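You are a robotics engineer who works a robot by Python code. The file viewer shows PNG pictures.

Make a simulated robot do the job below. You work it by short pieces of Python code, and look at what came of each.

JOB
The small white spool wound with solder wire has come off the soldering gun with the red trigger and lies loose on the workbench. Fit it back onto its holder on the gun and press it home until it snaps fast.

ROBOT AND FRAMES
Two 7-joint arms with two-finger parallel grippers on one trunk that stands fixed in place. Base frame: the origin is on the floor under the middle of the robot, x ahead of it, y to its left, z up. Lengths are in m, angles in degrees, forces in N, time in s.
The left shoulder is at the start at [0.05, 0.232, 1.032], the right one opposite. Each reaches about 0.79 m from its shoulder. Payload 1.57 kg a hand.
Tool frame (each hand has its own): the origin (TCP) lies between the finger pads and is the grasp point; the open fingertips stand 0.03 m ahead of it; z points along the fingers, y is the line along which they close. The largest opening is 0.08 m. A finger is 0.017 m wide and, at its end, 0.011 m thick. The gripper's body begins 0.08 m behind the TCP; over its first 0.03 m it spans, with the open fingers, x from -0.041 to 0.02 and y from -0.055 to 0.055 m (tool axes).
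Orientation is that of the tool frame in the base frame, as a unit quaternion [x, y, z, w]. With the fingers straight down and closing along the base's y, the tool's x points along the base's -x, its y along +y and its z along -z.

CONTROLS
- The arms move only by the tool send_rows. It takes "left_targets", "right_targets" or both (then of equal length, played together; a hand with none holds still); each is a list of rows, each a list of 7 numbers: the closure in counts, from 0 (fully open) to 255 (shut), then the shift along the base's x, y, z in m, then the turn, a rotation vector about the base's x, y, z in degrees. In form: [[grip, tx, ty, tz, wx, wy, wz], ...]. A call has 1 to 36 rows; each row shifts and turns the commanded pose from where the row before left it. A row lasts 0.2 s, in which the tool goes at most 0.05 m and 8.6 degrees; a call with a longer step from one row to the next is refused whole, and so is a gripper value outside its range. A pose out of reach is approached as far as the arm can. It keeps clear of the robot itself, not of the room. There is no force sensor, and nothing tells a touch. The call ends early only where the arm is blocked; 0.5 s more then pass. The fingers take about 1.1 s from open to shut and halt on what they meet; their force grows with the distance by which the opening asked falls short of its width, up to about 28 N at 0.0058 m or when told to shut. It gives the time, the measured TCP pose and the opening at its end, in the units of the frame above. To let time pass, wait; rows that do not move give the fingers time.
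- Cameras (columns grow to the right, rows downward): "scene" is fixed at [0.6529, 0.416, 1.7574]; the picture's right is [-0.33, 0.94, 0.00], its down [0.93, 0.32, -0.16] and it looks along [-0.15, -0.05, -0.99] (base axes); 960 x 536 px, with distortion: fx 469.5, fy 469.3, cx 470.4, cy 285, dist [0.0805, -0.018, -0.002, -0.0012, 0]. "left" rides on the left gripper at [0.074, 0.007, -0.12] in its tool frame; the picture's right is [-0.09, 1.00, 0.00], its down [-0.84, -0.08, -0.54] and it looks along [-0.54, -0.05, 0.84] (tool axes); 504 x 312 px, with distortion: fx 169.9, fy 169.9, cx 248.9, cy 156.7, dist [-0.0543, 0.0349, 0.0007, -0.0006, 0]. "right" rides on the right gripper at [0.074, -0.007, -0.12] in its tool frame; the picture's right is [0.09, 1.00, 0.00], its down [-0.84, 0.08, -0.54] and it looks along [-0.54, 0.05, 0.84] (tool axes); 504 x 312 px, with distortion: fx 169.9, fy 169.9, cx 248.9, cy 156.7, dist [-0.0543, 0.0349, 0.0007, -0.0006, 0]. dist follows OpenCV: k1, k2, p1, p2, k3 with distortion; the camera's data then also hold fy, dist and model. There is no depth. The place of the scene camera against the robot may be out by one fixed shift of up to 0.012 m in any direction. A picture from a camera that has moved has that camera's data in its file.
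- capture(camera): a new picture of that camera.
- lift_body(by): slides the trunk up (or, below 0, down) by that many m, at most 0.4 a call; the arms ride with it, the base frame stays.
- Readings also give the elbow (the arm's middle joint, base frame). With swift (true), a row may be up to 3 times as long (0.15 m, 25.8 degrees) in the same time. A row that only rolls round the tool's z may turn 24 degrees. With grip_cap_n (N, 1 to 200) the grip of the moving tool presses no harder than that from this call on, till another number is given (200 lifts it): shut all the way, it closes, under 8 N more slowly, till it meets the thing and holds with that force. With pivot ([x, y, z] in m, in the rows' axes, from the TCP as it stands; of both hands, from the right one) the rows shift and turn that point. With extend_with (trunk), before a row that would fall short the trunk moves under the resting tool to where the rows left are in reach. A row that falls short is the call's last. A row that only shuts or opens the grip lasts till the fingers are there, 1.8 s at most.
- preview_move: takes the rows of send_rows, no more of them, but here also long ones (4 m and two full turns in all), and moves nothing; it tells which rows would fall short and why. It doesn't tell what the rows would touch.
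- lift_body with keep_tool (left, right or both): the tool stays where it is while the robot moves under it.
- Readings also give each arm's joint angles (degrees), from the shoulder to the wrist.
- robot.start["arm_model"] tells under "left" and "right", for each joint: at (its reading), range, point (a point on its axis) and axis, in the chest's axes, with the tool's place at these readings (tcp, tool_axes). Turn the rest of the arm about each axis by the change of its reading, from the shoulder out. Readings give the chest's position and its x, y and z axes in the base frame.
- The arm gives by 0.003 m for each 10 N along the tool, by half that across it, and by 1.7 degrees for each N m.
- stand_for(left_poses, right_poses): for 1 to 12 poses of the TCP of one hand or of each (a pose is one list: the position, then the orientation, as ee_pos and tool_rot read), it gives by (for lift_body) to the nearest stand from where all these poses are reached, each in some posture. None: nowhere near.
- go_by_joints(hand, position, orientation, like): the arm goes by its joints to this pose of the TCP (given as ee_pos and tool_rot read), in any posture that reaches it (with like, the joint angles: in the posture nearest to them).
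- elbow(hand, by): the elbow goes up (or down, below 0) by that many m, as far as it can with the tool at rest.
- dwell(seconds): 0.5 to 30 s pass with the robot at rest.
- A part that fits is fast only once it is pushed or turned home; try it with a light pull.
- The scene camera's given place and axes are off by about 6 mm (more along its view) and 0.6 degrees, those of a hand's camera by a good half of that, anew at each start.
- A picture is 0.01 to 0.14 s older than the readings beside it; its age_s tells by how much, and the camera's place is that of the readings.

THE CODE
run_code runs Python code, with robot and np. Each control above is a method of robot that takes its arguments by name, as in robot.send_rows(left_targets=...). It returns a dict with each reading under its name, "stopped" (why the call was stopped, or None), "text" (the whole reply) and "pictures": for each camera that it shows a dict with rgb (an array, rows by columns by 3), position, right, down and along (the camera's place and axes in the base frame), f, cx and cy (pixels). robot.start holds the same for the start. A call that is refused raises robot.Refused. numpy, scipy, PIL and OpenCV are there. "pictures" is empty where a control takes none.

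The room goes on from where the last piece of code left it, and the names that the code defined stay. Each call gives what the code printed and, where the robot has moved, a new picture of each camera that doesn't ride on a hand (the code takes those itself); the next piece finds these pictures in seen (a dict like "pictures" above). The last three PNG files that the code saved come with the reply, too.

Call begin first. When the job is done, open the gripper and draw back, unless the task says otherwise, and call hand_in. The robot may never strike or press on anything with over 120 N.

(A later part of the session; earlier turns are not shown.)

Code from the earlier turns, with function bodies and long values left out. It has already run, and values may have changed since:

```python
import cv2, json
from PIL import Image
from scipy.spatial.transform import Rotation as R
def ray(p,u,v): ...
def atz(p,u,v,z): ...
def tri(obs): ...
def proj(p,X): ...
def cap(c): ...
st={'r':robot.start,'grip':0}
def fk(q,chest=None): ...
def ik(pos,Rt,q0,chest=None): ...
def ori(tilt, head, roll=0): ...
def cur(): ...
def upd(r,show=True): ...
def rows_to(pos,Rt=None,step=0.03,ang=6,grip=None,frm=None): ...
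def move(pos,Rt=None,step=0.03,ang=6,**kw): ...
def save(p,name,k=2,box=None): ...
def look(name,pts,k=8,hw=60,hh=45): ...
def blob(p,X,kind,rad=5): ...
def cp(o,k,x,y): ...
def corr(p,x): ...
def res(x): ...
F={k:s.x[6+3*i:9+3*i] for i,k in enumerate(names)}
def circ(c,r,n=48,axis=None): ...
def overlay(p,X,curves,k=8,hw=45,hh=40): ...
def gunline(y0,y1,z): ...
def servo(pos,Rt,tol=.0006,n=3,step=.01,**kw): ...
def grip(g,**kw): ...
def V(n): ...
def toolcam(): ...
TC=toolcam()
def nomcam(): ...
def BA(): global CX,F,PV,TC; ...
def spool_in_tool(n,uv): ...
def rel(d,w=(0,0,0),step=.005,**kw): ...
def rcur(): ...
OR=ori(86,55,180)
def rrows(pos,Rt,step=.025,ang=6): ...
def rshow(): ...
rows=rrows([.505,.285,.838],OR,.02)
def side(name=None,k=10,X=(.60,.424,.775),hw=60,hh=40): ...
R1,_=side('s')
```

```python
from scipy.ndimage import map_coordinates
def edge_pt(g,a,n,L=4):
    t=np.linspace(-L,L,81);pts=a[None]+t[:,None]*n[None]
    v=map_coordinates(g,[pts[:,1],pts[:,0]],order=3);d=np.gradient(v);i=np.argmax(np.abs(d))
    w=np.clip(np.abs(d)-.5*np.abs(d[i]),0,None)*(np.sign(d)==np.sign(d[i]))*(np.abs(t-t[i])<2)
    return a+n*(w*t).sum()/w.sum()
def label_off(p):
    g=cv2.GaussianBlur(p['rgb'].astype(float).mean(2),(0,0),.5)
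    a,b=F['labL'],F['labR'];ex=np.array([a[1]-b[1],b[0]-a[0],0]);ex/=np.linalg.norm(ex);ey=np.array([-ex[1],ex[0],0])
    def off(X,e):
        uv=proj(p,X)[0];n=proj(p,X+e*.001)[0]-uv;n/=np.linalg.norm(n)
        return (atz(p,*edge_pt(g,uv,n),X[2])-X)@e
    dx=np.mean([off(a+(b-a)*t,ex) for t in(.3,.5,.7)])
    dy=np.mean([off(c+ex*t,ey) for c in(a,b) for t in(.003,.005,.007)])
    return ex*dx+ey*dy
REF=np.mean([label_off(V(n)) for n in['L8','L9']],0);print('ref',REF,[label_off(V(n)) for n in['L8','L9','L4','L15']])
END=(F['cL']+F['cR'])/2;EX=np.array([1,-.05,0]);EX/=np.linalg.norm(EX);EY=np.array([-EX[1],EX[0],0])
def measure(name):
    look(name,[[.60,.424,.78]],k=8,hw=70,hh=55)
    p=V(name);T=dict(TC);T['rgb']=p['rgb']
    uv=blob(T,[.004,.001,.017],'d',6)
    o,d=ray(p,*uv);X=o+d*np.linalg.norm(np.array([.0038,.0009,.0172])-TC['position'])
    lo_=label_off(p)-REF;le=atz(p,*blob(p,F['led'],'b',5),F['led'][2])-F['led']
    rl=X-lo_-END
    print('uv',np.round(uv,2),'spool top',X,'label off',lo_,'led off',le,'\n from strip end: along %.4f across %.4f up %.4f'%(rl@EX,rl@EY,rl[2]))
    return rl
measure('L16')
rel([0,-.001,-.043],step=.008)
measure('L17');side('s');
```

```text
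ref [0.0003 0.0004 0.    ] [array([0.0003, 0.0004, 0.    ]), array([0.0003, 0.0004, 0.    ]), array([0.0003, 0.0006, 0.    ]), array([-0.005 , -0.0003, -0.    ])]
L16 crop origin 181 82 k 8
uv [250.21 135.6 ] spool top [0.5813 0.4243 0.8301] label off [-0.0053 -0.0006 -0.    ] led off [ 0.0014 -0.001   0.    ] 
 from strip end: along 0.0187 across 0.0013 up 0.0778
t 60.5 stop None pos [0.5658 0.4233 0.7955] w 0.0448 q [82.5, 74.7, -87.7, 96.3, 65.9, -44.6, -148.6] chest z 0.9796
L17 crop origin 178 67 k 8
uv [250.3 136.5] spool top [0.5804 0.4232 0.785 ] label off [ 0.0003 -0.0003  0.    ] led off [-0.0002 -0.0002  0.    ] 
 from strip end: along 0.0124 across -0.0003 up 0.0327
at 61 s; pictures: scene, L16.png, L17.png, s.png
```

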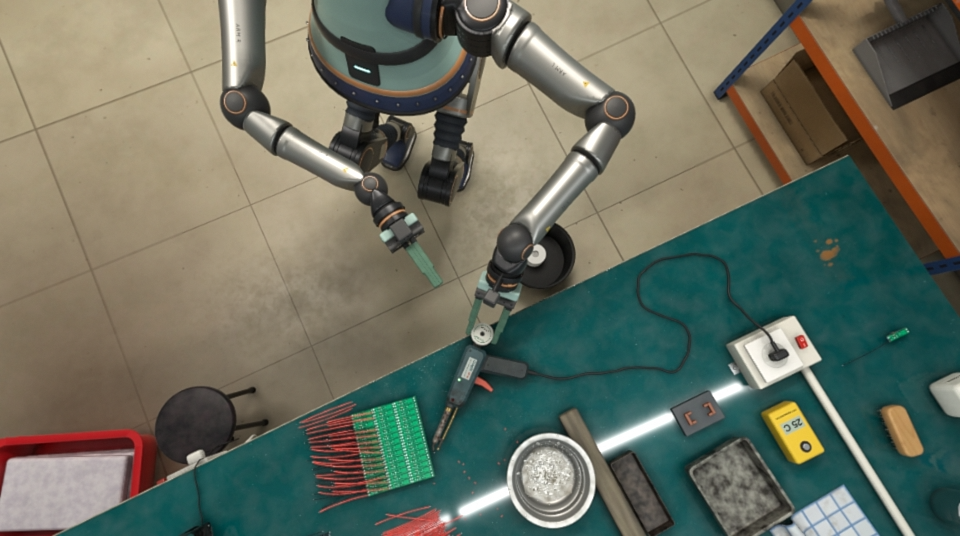

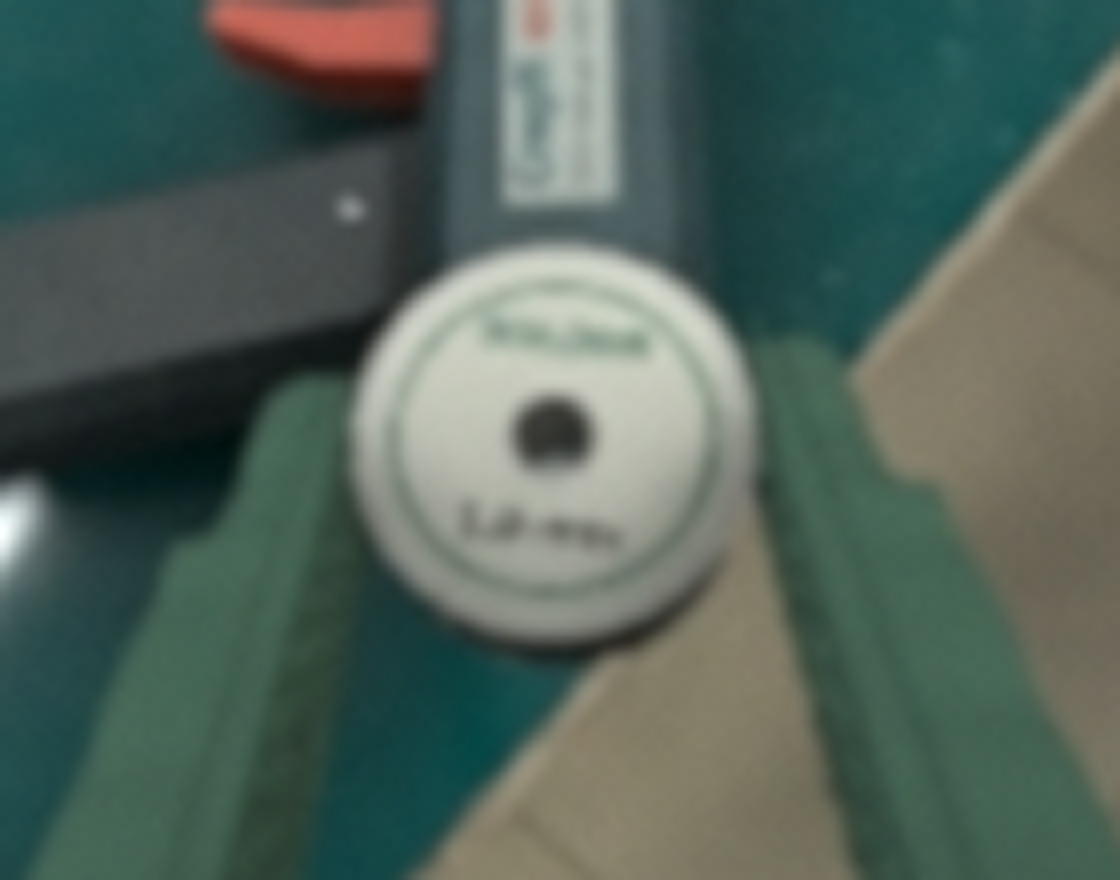

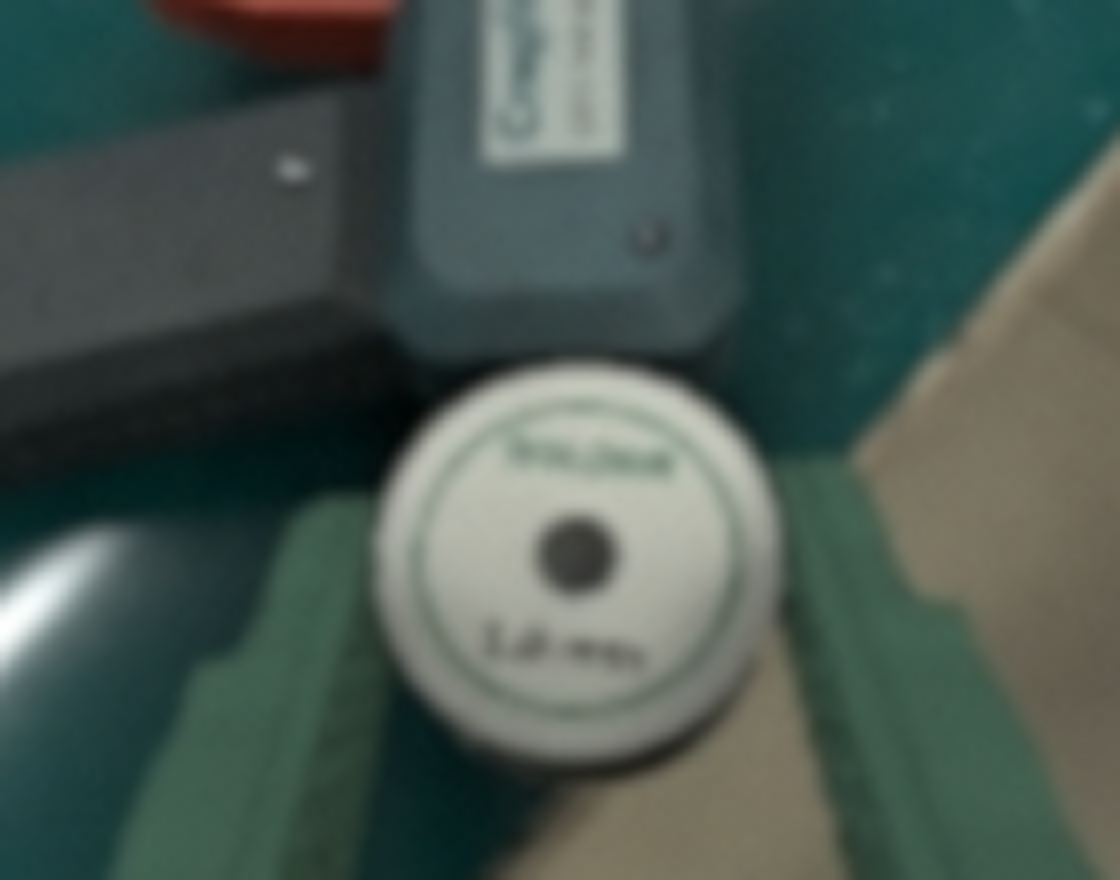

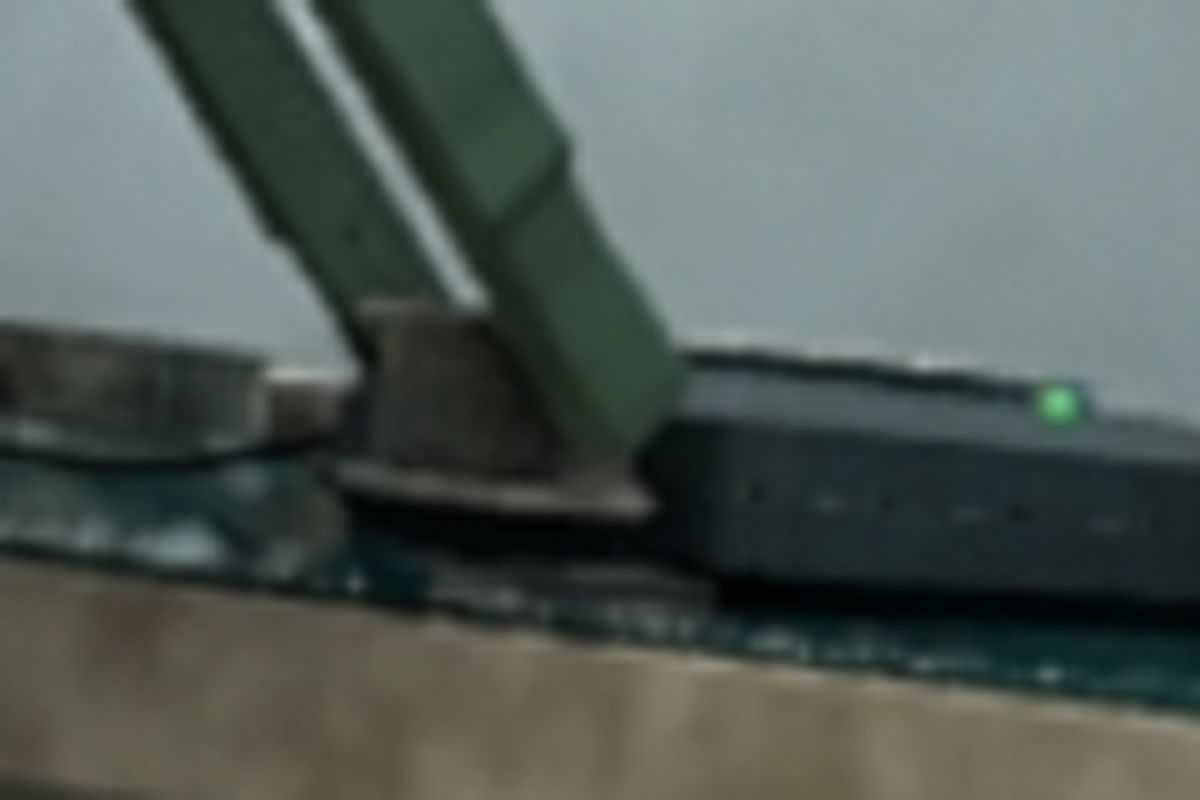

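```python
ims=[]
for i,dz in enumerate([-.005,-.003,-.003]):
    rel([0,0,dz],step=.0015)
    measure('M');ims.append(side(None,8,(.59,.424,.765),45,22)[1])
Image.fromarray(np.vstack(ims)).save('s.png')
```

```text
t 62.0 stop None pos [0.5655 0.4244 0.7932] w 0.0448 q [82.1, 74.7, -87.8, 96.1, 65.7, -44.1, -148.5] chest z 0.9796
M crop origin 180 66 k 8
uv [250.3 136.5] spool top [0.5805 0.4248 0.7825] label off [0.0004 0.0012 0.    ] led off [0.0003 0.001  0.    ] 
 from strip end: along 0.0124 across -0.0002 up 0.0302
t 63.3 stop None pos [0.5644 0.4238 0.7875] w 0.0448 q [81.6, 74.6, -88.0, 96.2, 65.1, -43.5, -148.0] chest z 0.9796
M crop origin 178 63 k 8
uv [250.36 137.12] spool top [0.579  0.4236 0.7786] label off [0.0006 0.0002 0.    ] led off [0.0005 0.0001 0.    ] 
 from strip end: along 0.0106 across -0.0006 up 0.0263
t 64.5 stop None pos [0.5647 0.4244 0.7861] w 0.0448 q [81.3, 74.6, -88.0, 96.2, 64.7, -43.1, -147.6] chest z 0.9797
M crop origin 178 62 k 8
uv [249.9  137.08] spool top [0.579  0.4238 0.7761] label off [-0.0005  0.0006  0.    ] led off [-0.001   0.0002  0.    ] 
 from strip end: along 0.0118 across -0.0006 up 0.0238
at 65 s; pictures: scene, M.png, s.png
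```

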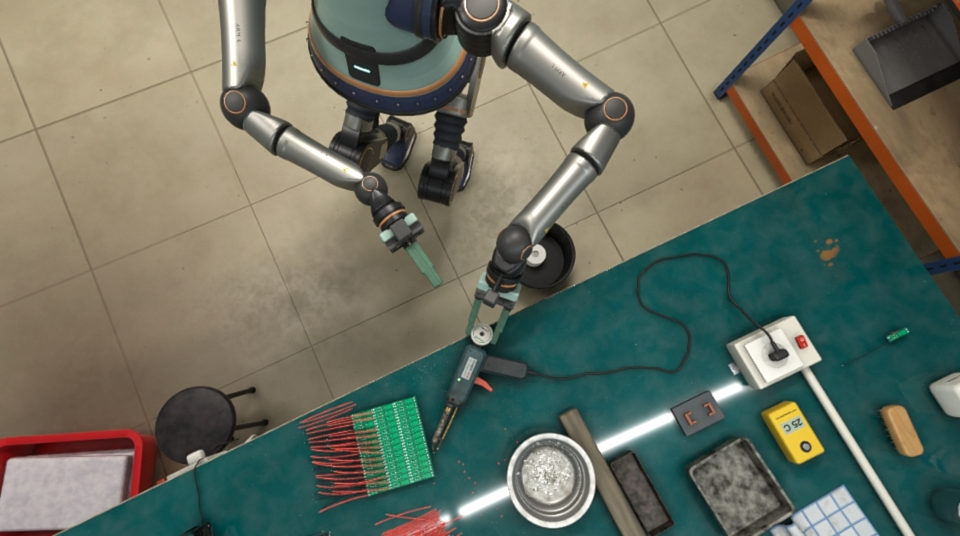

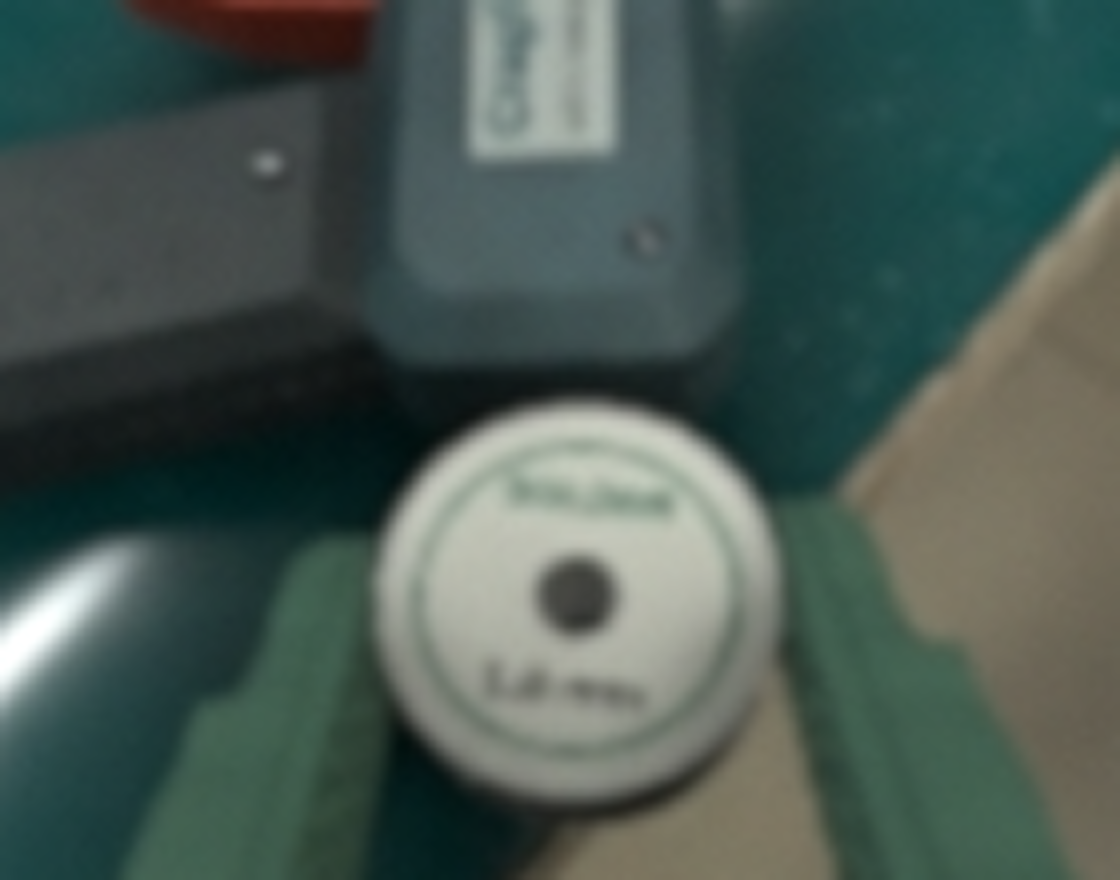

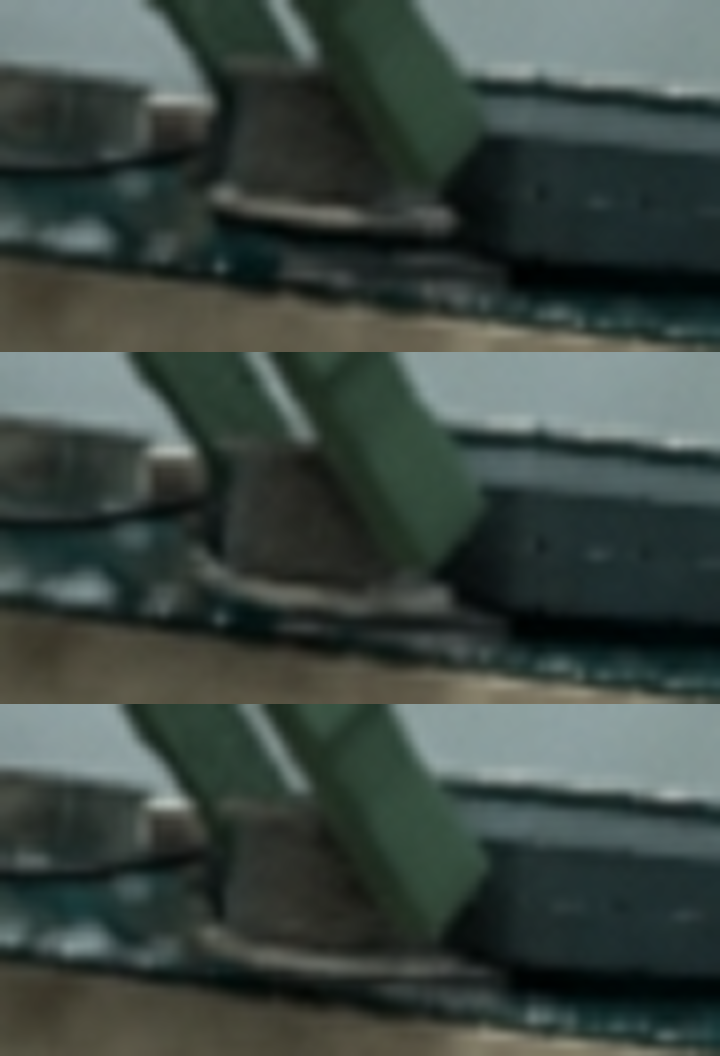

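```python
ims=[]
for i,dz in enumerate([-.002,-.002,-.002]):
    rel([0,0,dz],step=.001)
    measure('M');ims.append(side(None,8,(.59,.424,.765),45,22)[1])
Image.fromarray(np.vstack(ims)).save('s.png')
```

```text
t 65.7 stop None pos [0.5656 0.4244 0.7846] w 0.0448 q [81.0, 74.7, -88.0, 96.0, 64.8, -42.5, -147.9] chest z 0.9797
M crop origin 177 63 k 8
uv [249.91 137.05] spool top [0.5794 0.4227 0.7767] label off [-0.     -0.0011  0.    ] led off [ 0.0004 -0.0014  0.    ] 
 from strip end: along 0.0117 across -0.0002 up 0.0244
t 66.9 stop None pos [0.5656 0.4243 0.7845] w 0.0448 q [80.9, 74.7, -88.0, 96.2, 64.2, -42.3, -147.3] chest z 0.9802
M crop origin 178 64 k 8
uv [249.92 137.05] spool top [0.581  0.4241 0.7761] label off [0.0013 0.0002 0.    ] led off [ 0.0014 -0.      0.    ] 
 from strip end: along 0.0120 across 0.0000 up 0.0238
t 67.9 stop None pos [0.5656 0.4243 0.7844] w 0.0448 q [80.8, 74.7, -88.0, 96.1, 64.3, -42.2, -147.4] chest z 0.9801
M crop origin 178 64 k 8
uv [249.93 137.05] spool top [0.581  0.4242 0.7761] label off [0.0012 0.0002 0.    ] led off [ 0.0014 -0.0001  0.    ] 
 from strip end: along 0.0120 across 0.0001 up 0.0238
at 68 s; pictures: scene, M.png, s.png
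```

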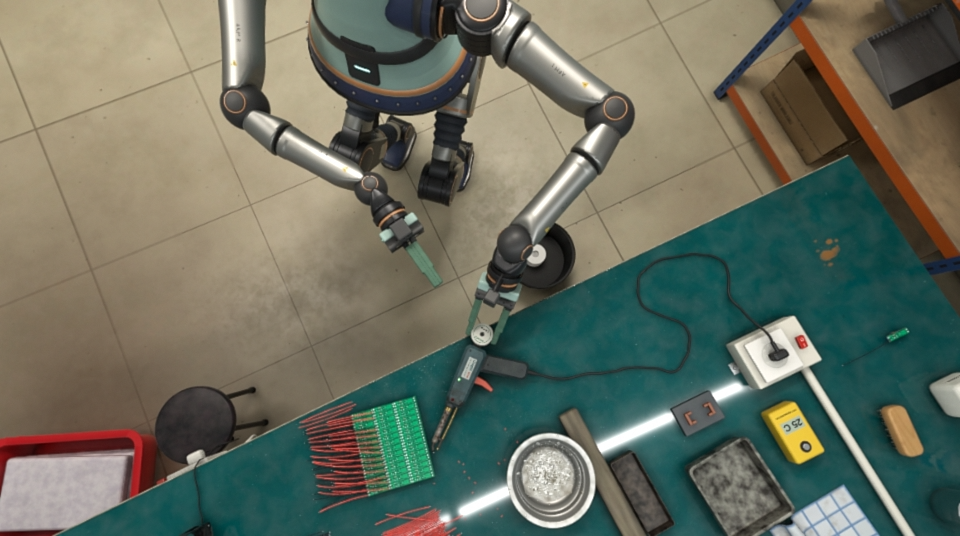

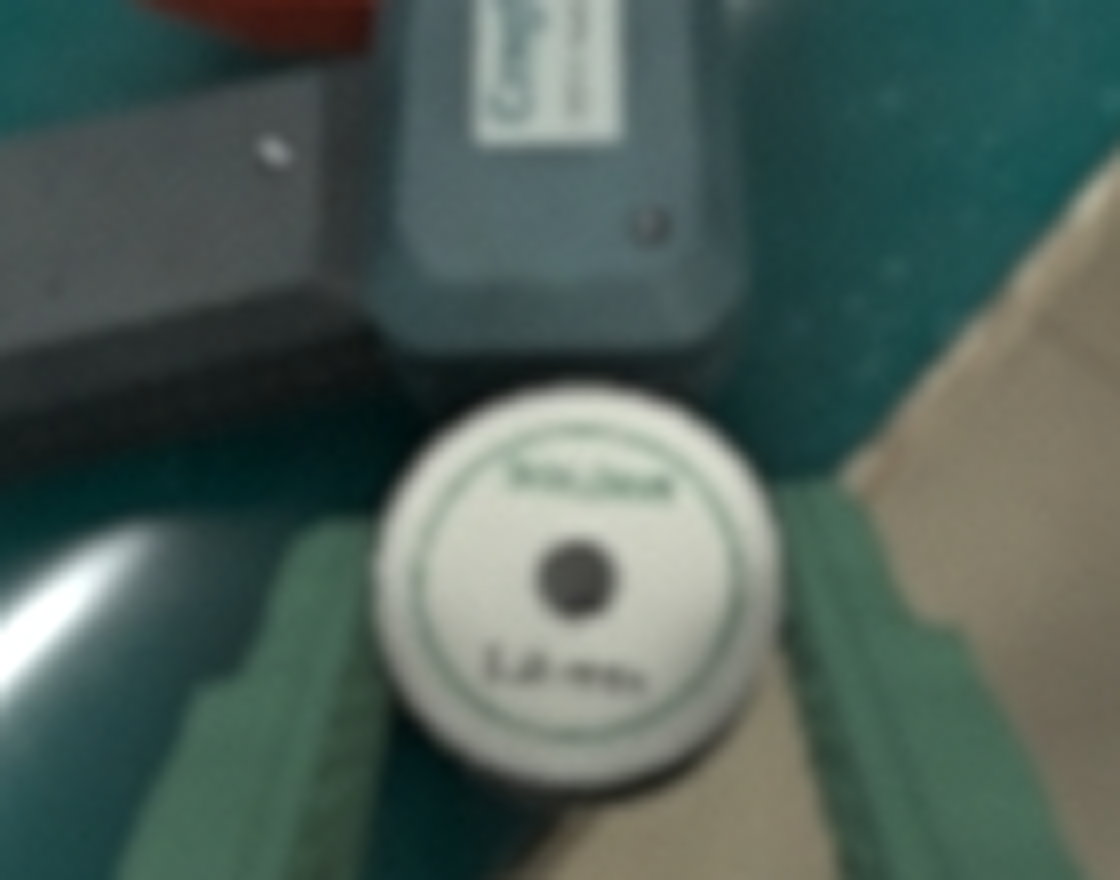

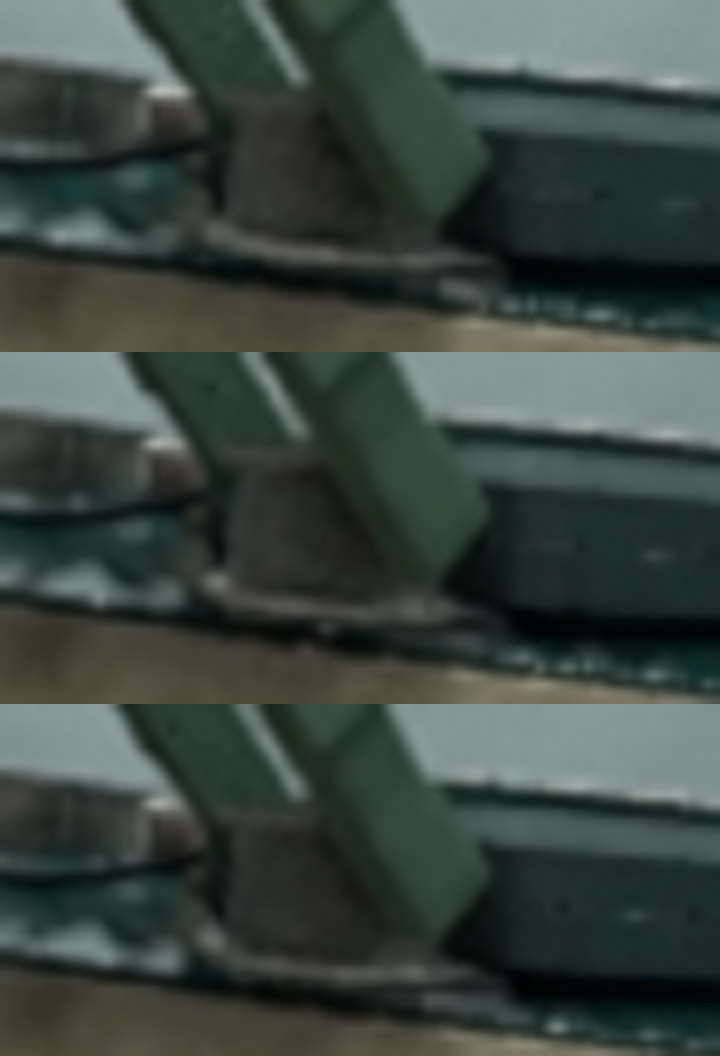

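```python
ims=[side(None,8,(.62,.424,.765),70,22)[1]]
for dz in [.005,.005]:
    rel([0,0,dz],step=.0015)
    measure('M');ims.append(side(None,8,(.62,.424,.765),70,22)[1])
Image.fromarray(np.vstack(ims)).save('s.png')
```

```text
t 69.4 stop None pos [0.5657 0.4245 0.7846] w 0.0448 q [80.9, 74.7, -87.8, 96.1, 64.7, -42.5, -147.8] chest z 0.98
M crop origin 179 62 k 8
uv [249.91 137.05] spool top [0.58   0.4246 0.7754] label off [-0.0005  0.0004  0.    ] led off [-0.001   0.0002  0.    ] 
 from strip end: along 0.0127 across 0.0003 up 0.0231
t 71.0 stop None pos [0.5652 0.4249 0.7889] w 0.0448 q [81.4, 74.7, -87.6, 96.2, 65.2, -43.9, -148.2] chest z 0.9796
M crop origin 178 64 k 8
uv [250.36 137.1 ] spool top [0.5799 0.423  0.7792] label off [ 0.0006 -0.0005  0.    ] led off [ 0.     -0.0005  0.    ] 
 from strip end: along 0.0116 across -0.0004 up 0.0269
at 72 s; pictures: scene, M.png, s.png
```

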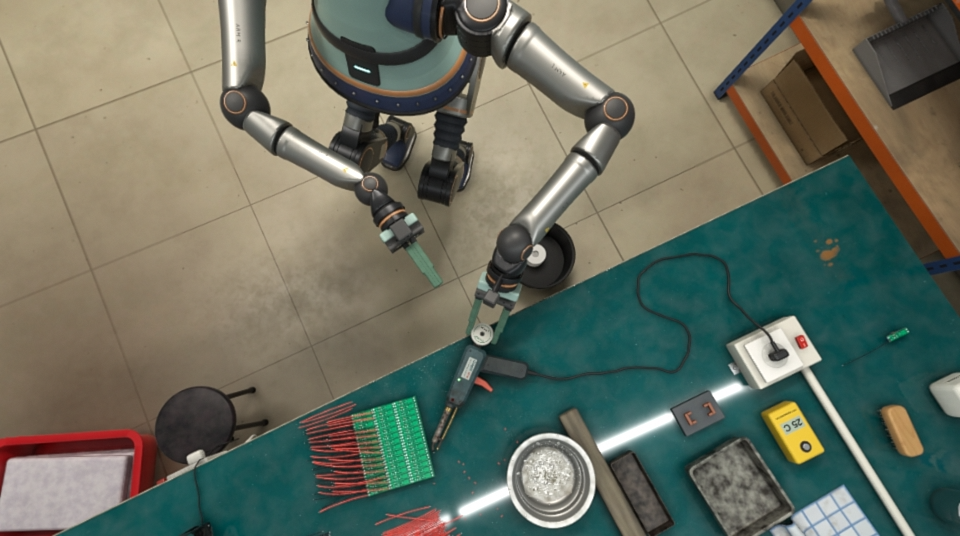

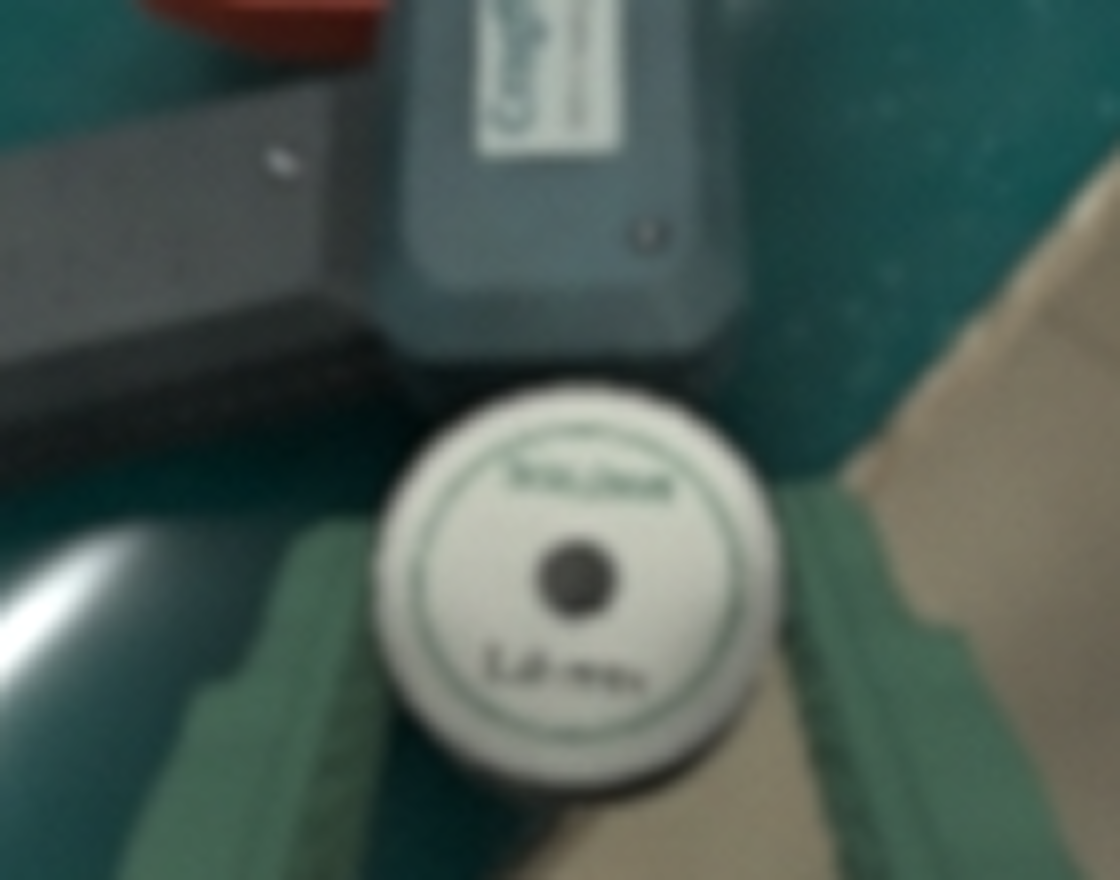

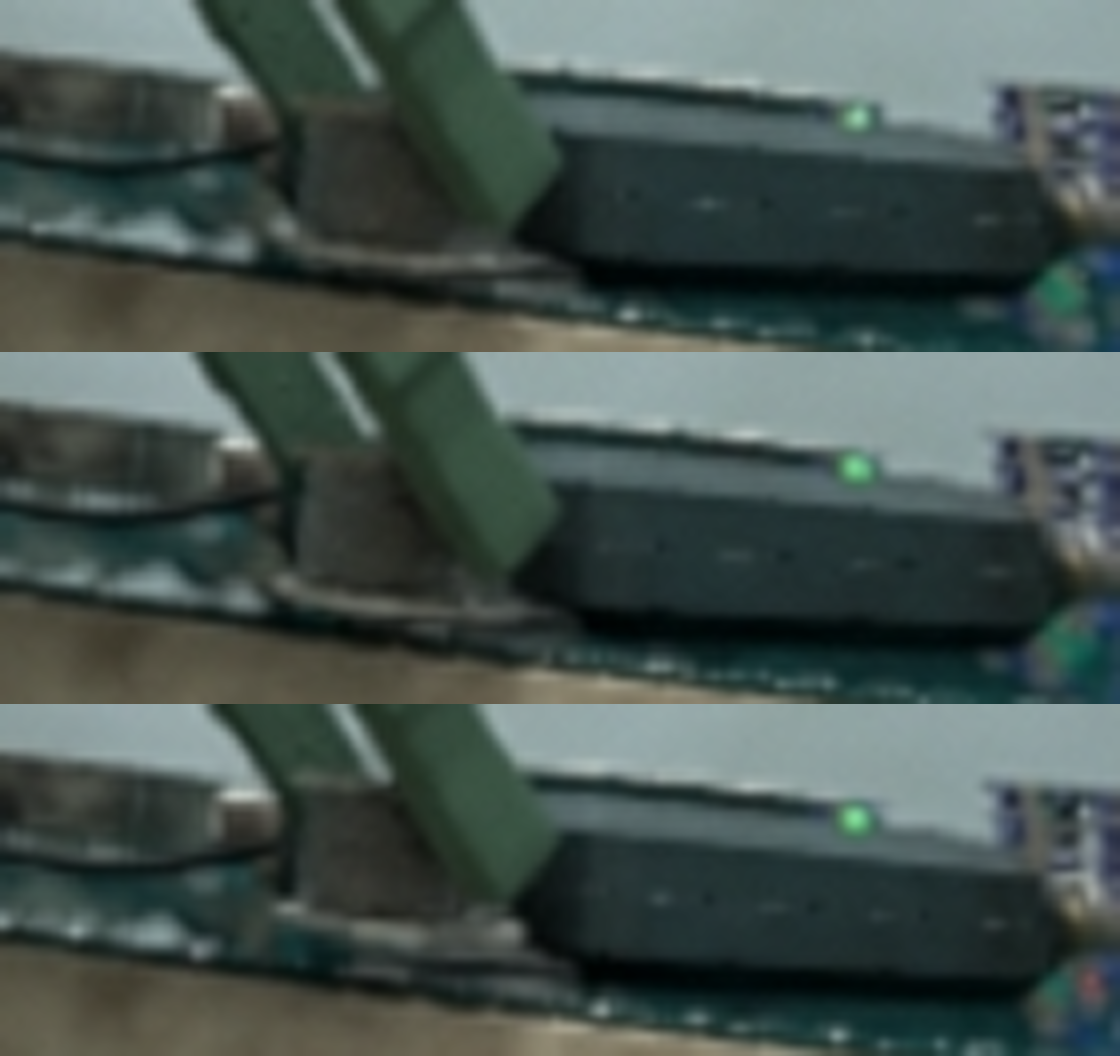

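```python
grip(255,grip_cap_n=28)
def press(give,lift=.005):
    # starts 5 mm above contact
    ims=[]
    rel([0,0,-.005],step=.0015)
    rel([0,0,-give],step=.001)
    upd(robot.dwell(seconds=.7),False)
    measure('M');ims.append(side(None,8,(.62,.424,.765),70,22)[1])
    rel([0,0,give],step=.002)
    rel([0,0,lift],step=.0015)
    measure('M');ims.append(side(None,8,(.62,.424,.765),70,22)[1])
    Image.fromarray(np.vstack(ims)).save('s.png')
rel(EX*.004,step=.002)
measure('M')
press(.008)
```

```text
t 72.0 stop None pos [0.5655 0.425  0.7889] w 0.0447 q [81.4, 74.6, -87.5, 96.2, 65.3, -43.8, -148.2] chest z 0.9796
t 72.9 stop None pos [0.5708 0.4233 0.7898] w 0.0447 q [81.5, 73.8, -87.4, 95.1, 65.5, -43.9, -148.6] chest z 0.9796
M crop origin 177 68 k 8
uv [250.39 137.08] spool top [0.5839 0.4224 0.7791] label off [ 0.0005 -0.0004  0.    ] led off [ 0.0004 -0.0007  0.    ] 
 from strip end: along 0.0157 across -0.0010 up 0.0268
t 74.3 stop None pos [0.5704 0.4237 0.7861] w 0.0447 q [80.9, 73.8, -87.5, 95.0, 65.0, -42.9, -148.2] chest z 0.9797
t 76.0 stop None pos [0.5701 0.4238 0.7858] w 0.0447 q [80.5, 73.9, -87.4, 95.1, 64.6, -42.2, -147.9] chest z 0.9806
M crop origin 178 67 k 8
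uv [249.92 137.06] spool top [0.5837 0.4235 0.7763] label off [-0.0006 -0.0003  0.    ] led off [-0.0001 -0.0009  0.    ] 
 from strip end: along 0.0165 across 0.0001 up 0.0240
t 78.3 stop None pos [0.5703 0.4237 0.7861] w 0.0447 q [80.7, 73.8, -87.3, 95.0, 64.9, -42.8, -148.2] chest z 0.9796
t 79.4 stop None pos [0.5687 0.4242 0.7872] w 0.0447 q [81.1, 73.8, -87.1, 95.0, 65.8, -44.1, -148.8] chest z 0.9796
M crop origin 177 68 k 8
uv [249.91 137.04] spool top [0.5839 0.423  0.7782] label off [ 0.0003 -0.0008  0.    ] led off [ 0.0002 -0.001   0.    ] 
 from strip end: along 0.0158 across 0.0001 up 0.0259
at 80 s; pictures: scene, M.png, s.png
```

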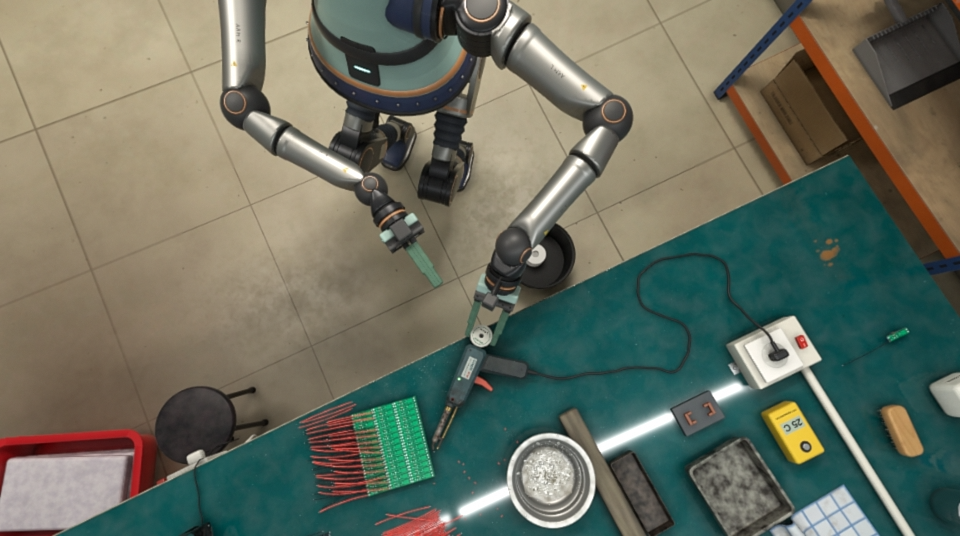

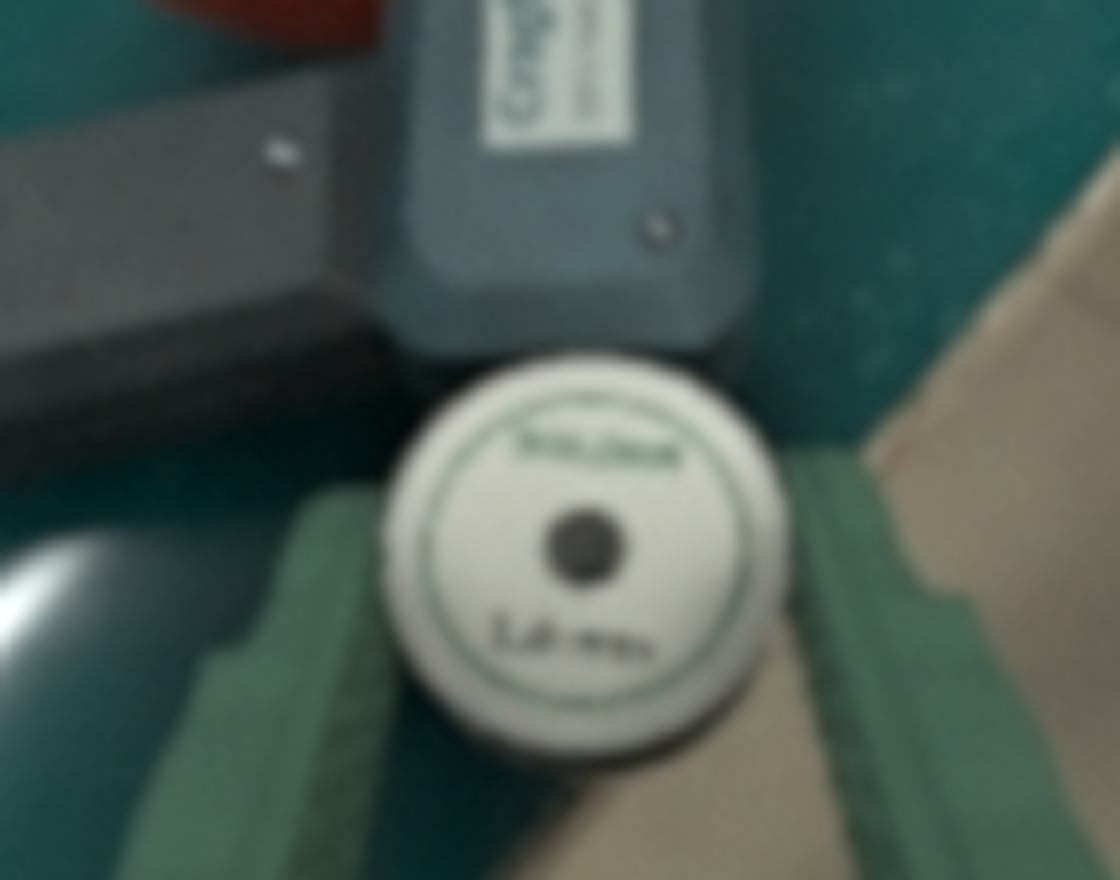

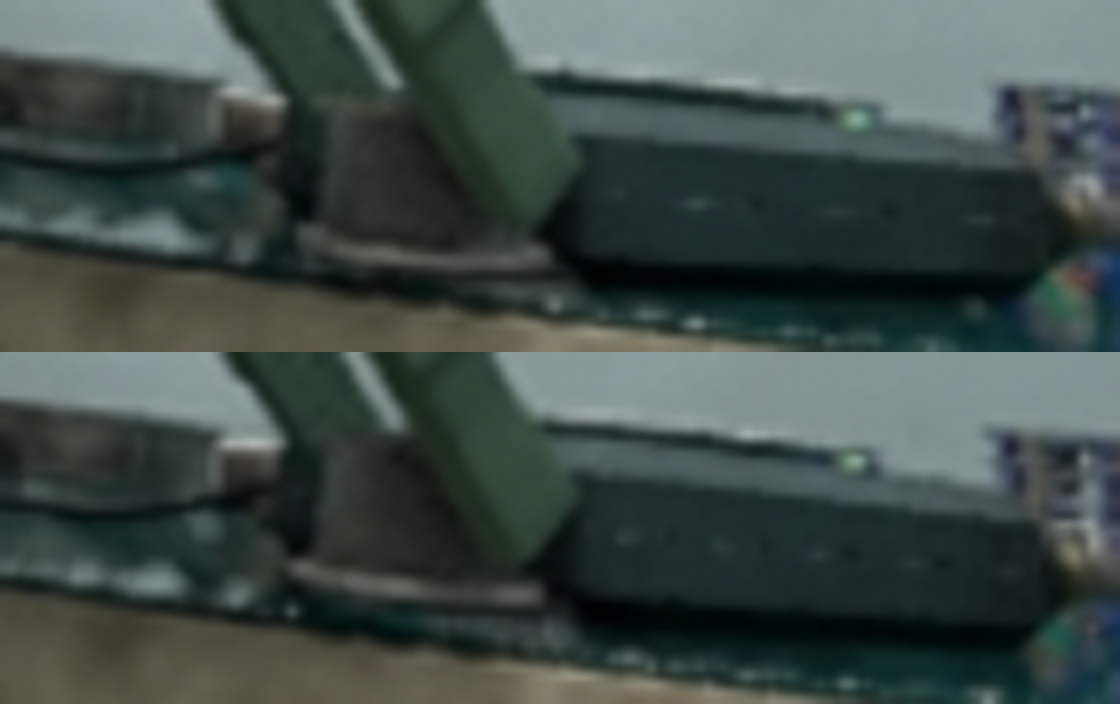

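```python
def sidefix(k=8):
    p=cap('right')
    return cv2.resize(p['rgb'][U0[1]-24:U0[1]+24,U0[0]-72:U0[0]+72],None,fx=k,fy=k,interpolation=cv2.INTER_CUBIC)[::-1,::-1].copy()
U0=proj(cap('right'),[.62,.424,.768])[0].round().astype(int)
ims=[sidefix()]
rel([0,0,.006],step=.0015)
measure('M');ims.append(sidefix())
Image.fromarray(np.vstack(ims)).save('s.png')
```

```text
t 81.0 stop None pos [0.57   0.4246 0.7954] w 0.0447 q [81.8, 73.7, -86.5, 95.1, 66.6, -45.3, -149.4] chest z 0.9797
M crop origin 176 70 k 8
uv [249.94 137.01] spool top [0.5836 0.4212 0.7842] label off [ 0.0035 -0.0023  0.    ] led off [ 0.0063 -0.0031  0.    ] 
 from strip end: along 0.0123 across -0.0003 up 0.0319
at 82 s; pictures: scene, M.png, s.png
```

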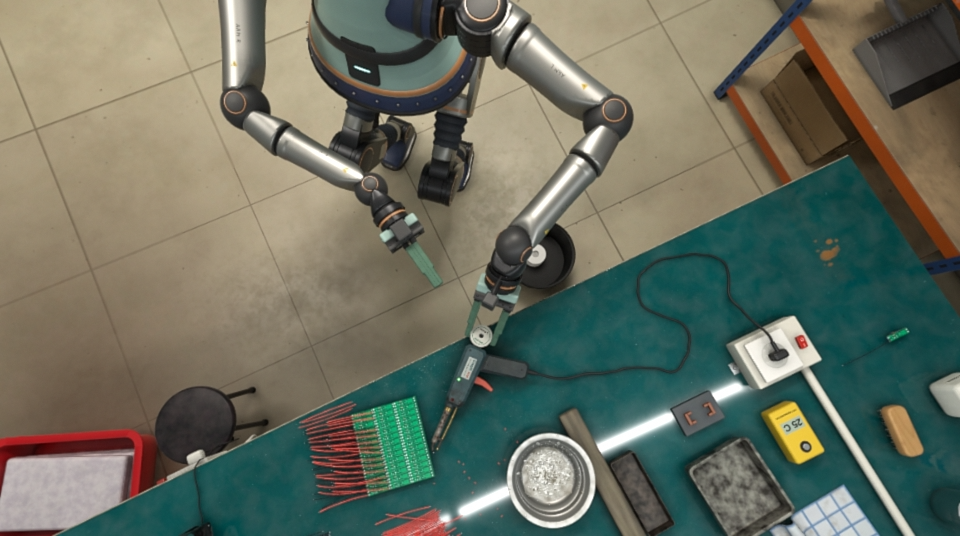

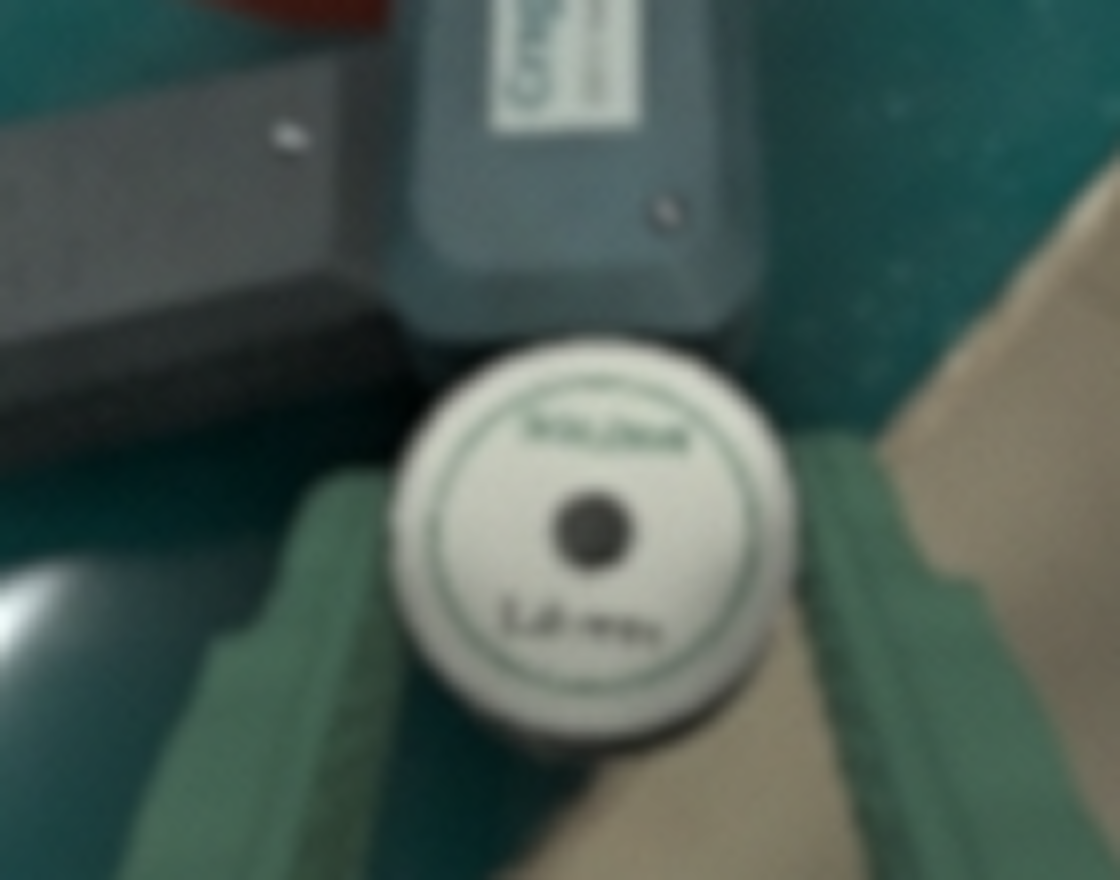

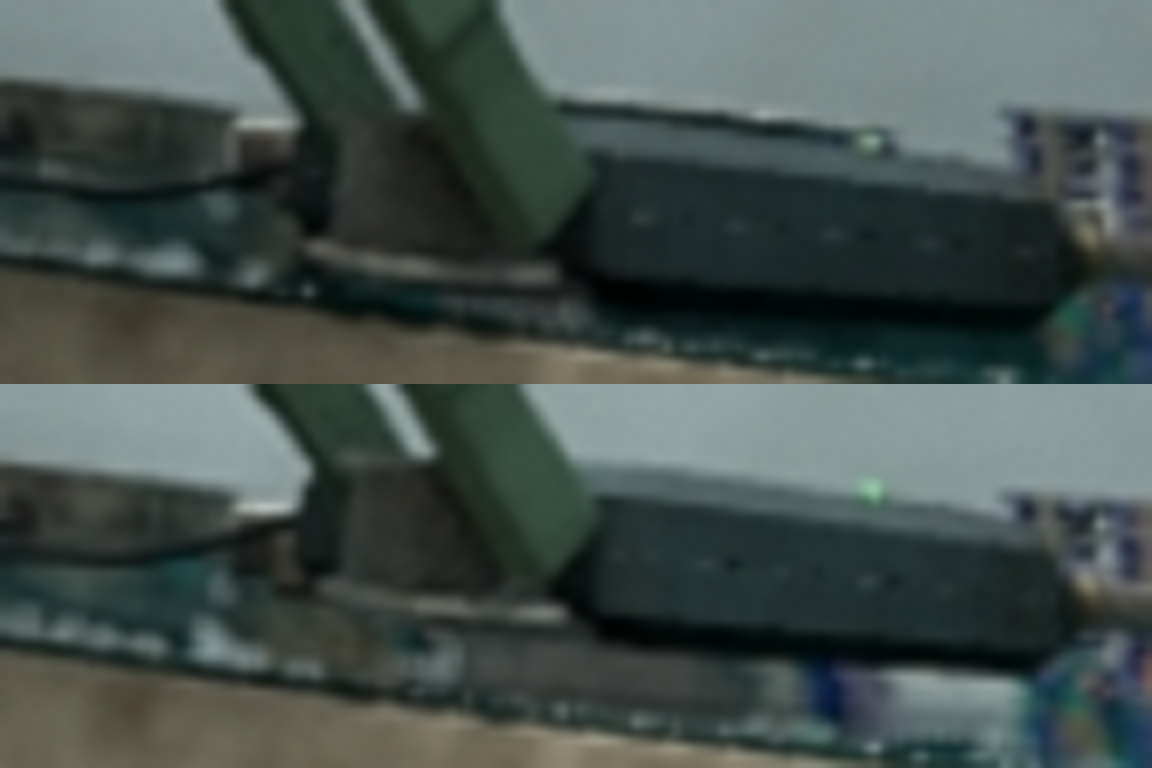

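```python
rel([0,0,-.0105],step=.001)
measure('M');ims=[sidefix()]
grip(65)
upd(robot.dwell(seconds=.5));ims.append(sidefix())
rel([-.012,0,.025],step=.005)
rel([-.02,0,.04],step=.012)
grip(0)
ims.append(sidefix())
Image.fromarray(np.vstack(ims)).save('s.png')
look('E',[[.60,.424,.775]],k=8,hw=70,hh=55)
```

```text
t 83.8 stop None pos [0.5699 0.4246 0.7863] w 0.0447 q [80.5, 73.8, -86.9, 94.9, 65.2, -43.2, -148.6] chest z 0.9798
M crop origin 178 67 k 8
uv [249.94 137.06] spool top [0.5839 0.4241 0.7765] label off [-0.0005  0.0001  0.    ] led off [-0.0005 -0.0003  0.    ] 
 from strip end: along 0.0167 across 0.0003 up 0.0242
t 85.1 stop None pos [0.5696 0.4233 0.7828] w 0.0596 q [80.1, 73.8, -87.1, 94.9, 64.8, -42.7, -148.2] chest z 0.9797
t 85.6 stop None pos [0.5697 0.4231 0.783 ] w 0.0596 q [80.1, 73.7, -87.0, 94.9, 64.8, -42.7, -148.2] chest z 0.9797
t 87.3 stop None pos [0.5591 0.424  0.8074] w 0.0596 q [82.2, 76.4, -85.3, 98.6, 66.6, -46.5, -149.1] chest z 0.9797
t 88.5 stop None pos [0.5378 0.4243 0.849 ] w 0.0596 q [85.7, 80.2, -81.9, 103.4, 70.0, -52.8, -150.7] chest z 0.9797
t 89.5 stop None pos [0.5378 0.4243 0.849 ] w 0.0795 q [85.7, 80.2, -81.9, 103.4, 70.0, -52.8, -150.7] chest z 0.9797
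E crop origin 180 66 k 8
at 90 s; pictures: scene, M.png, s.png, E.png
```

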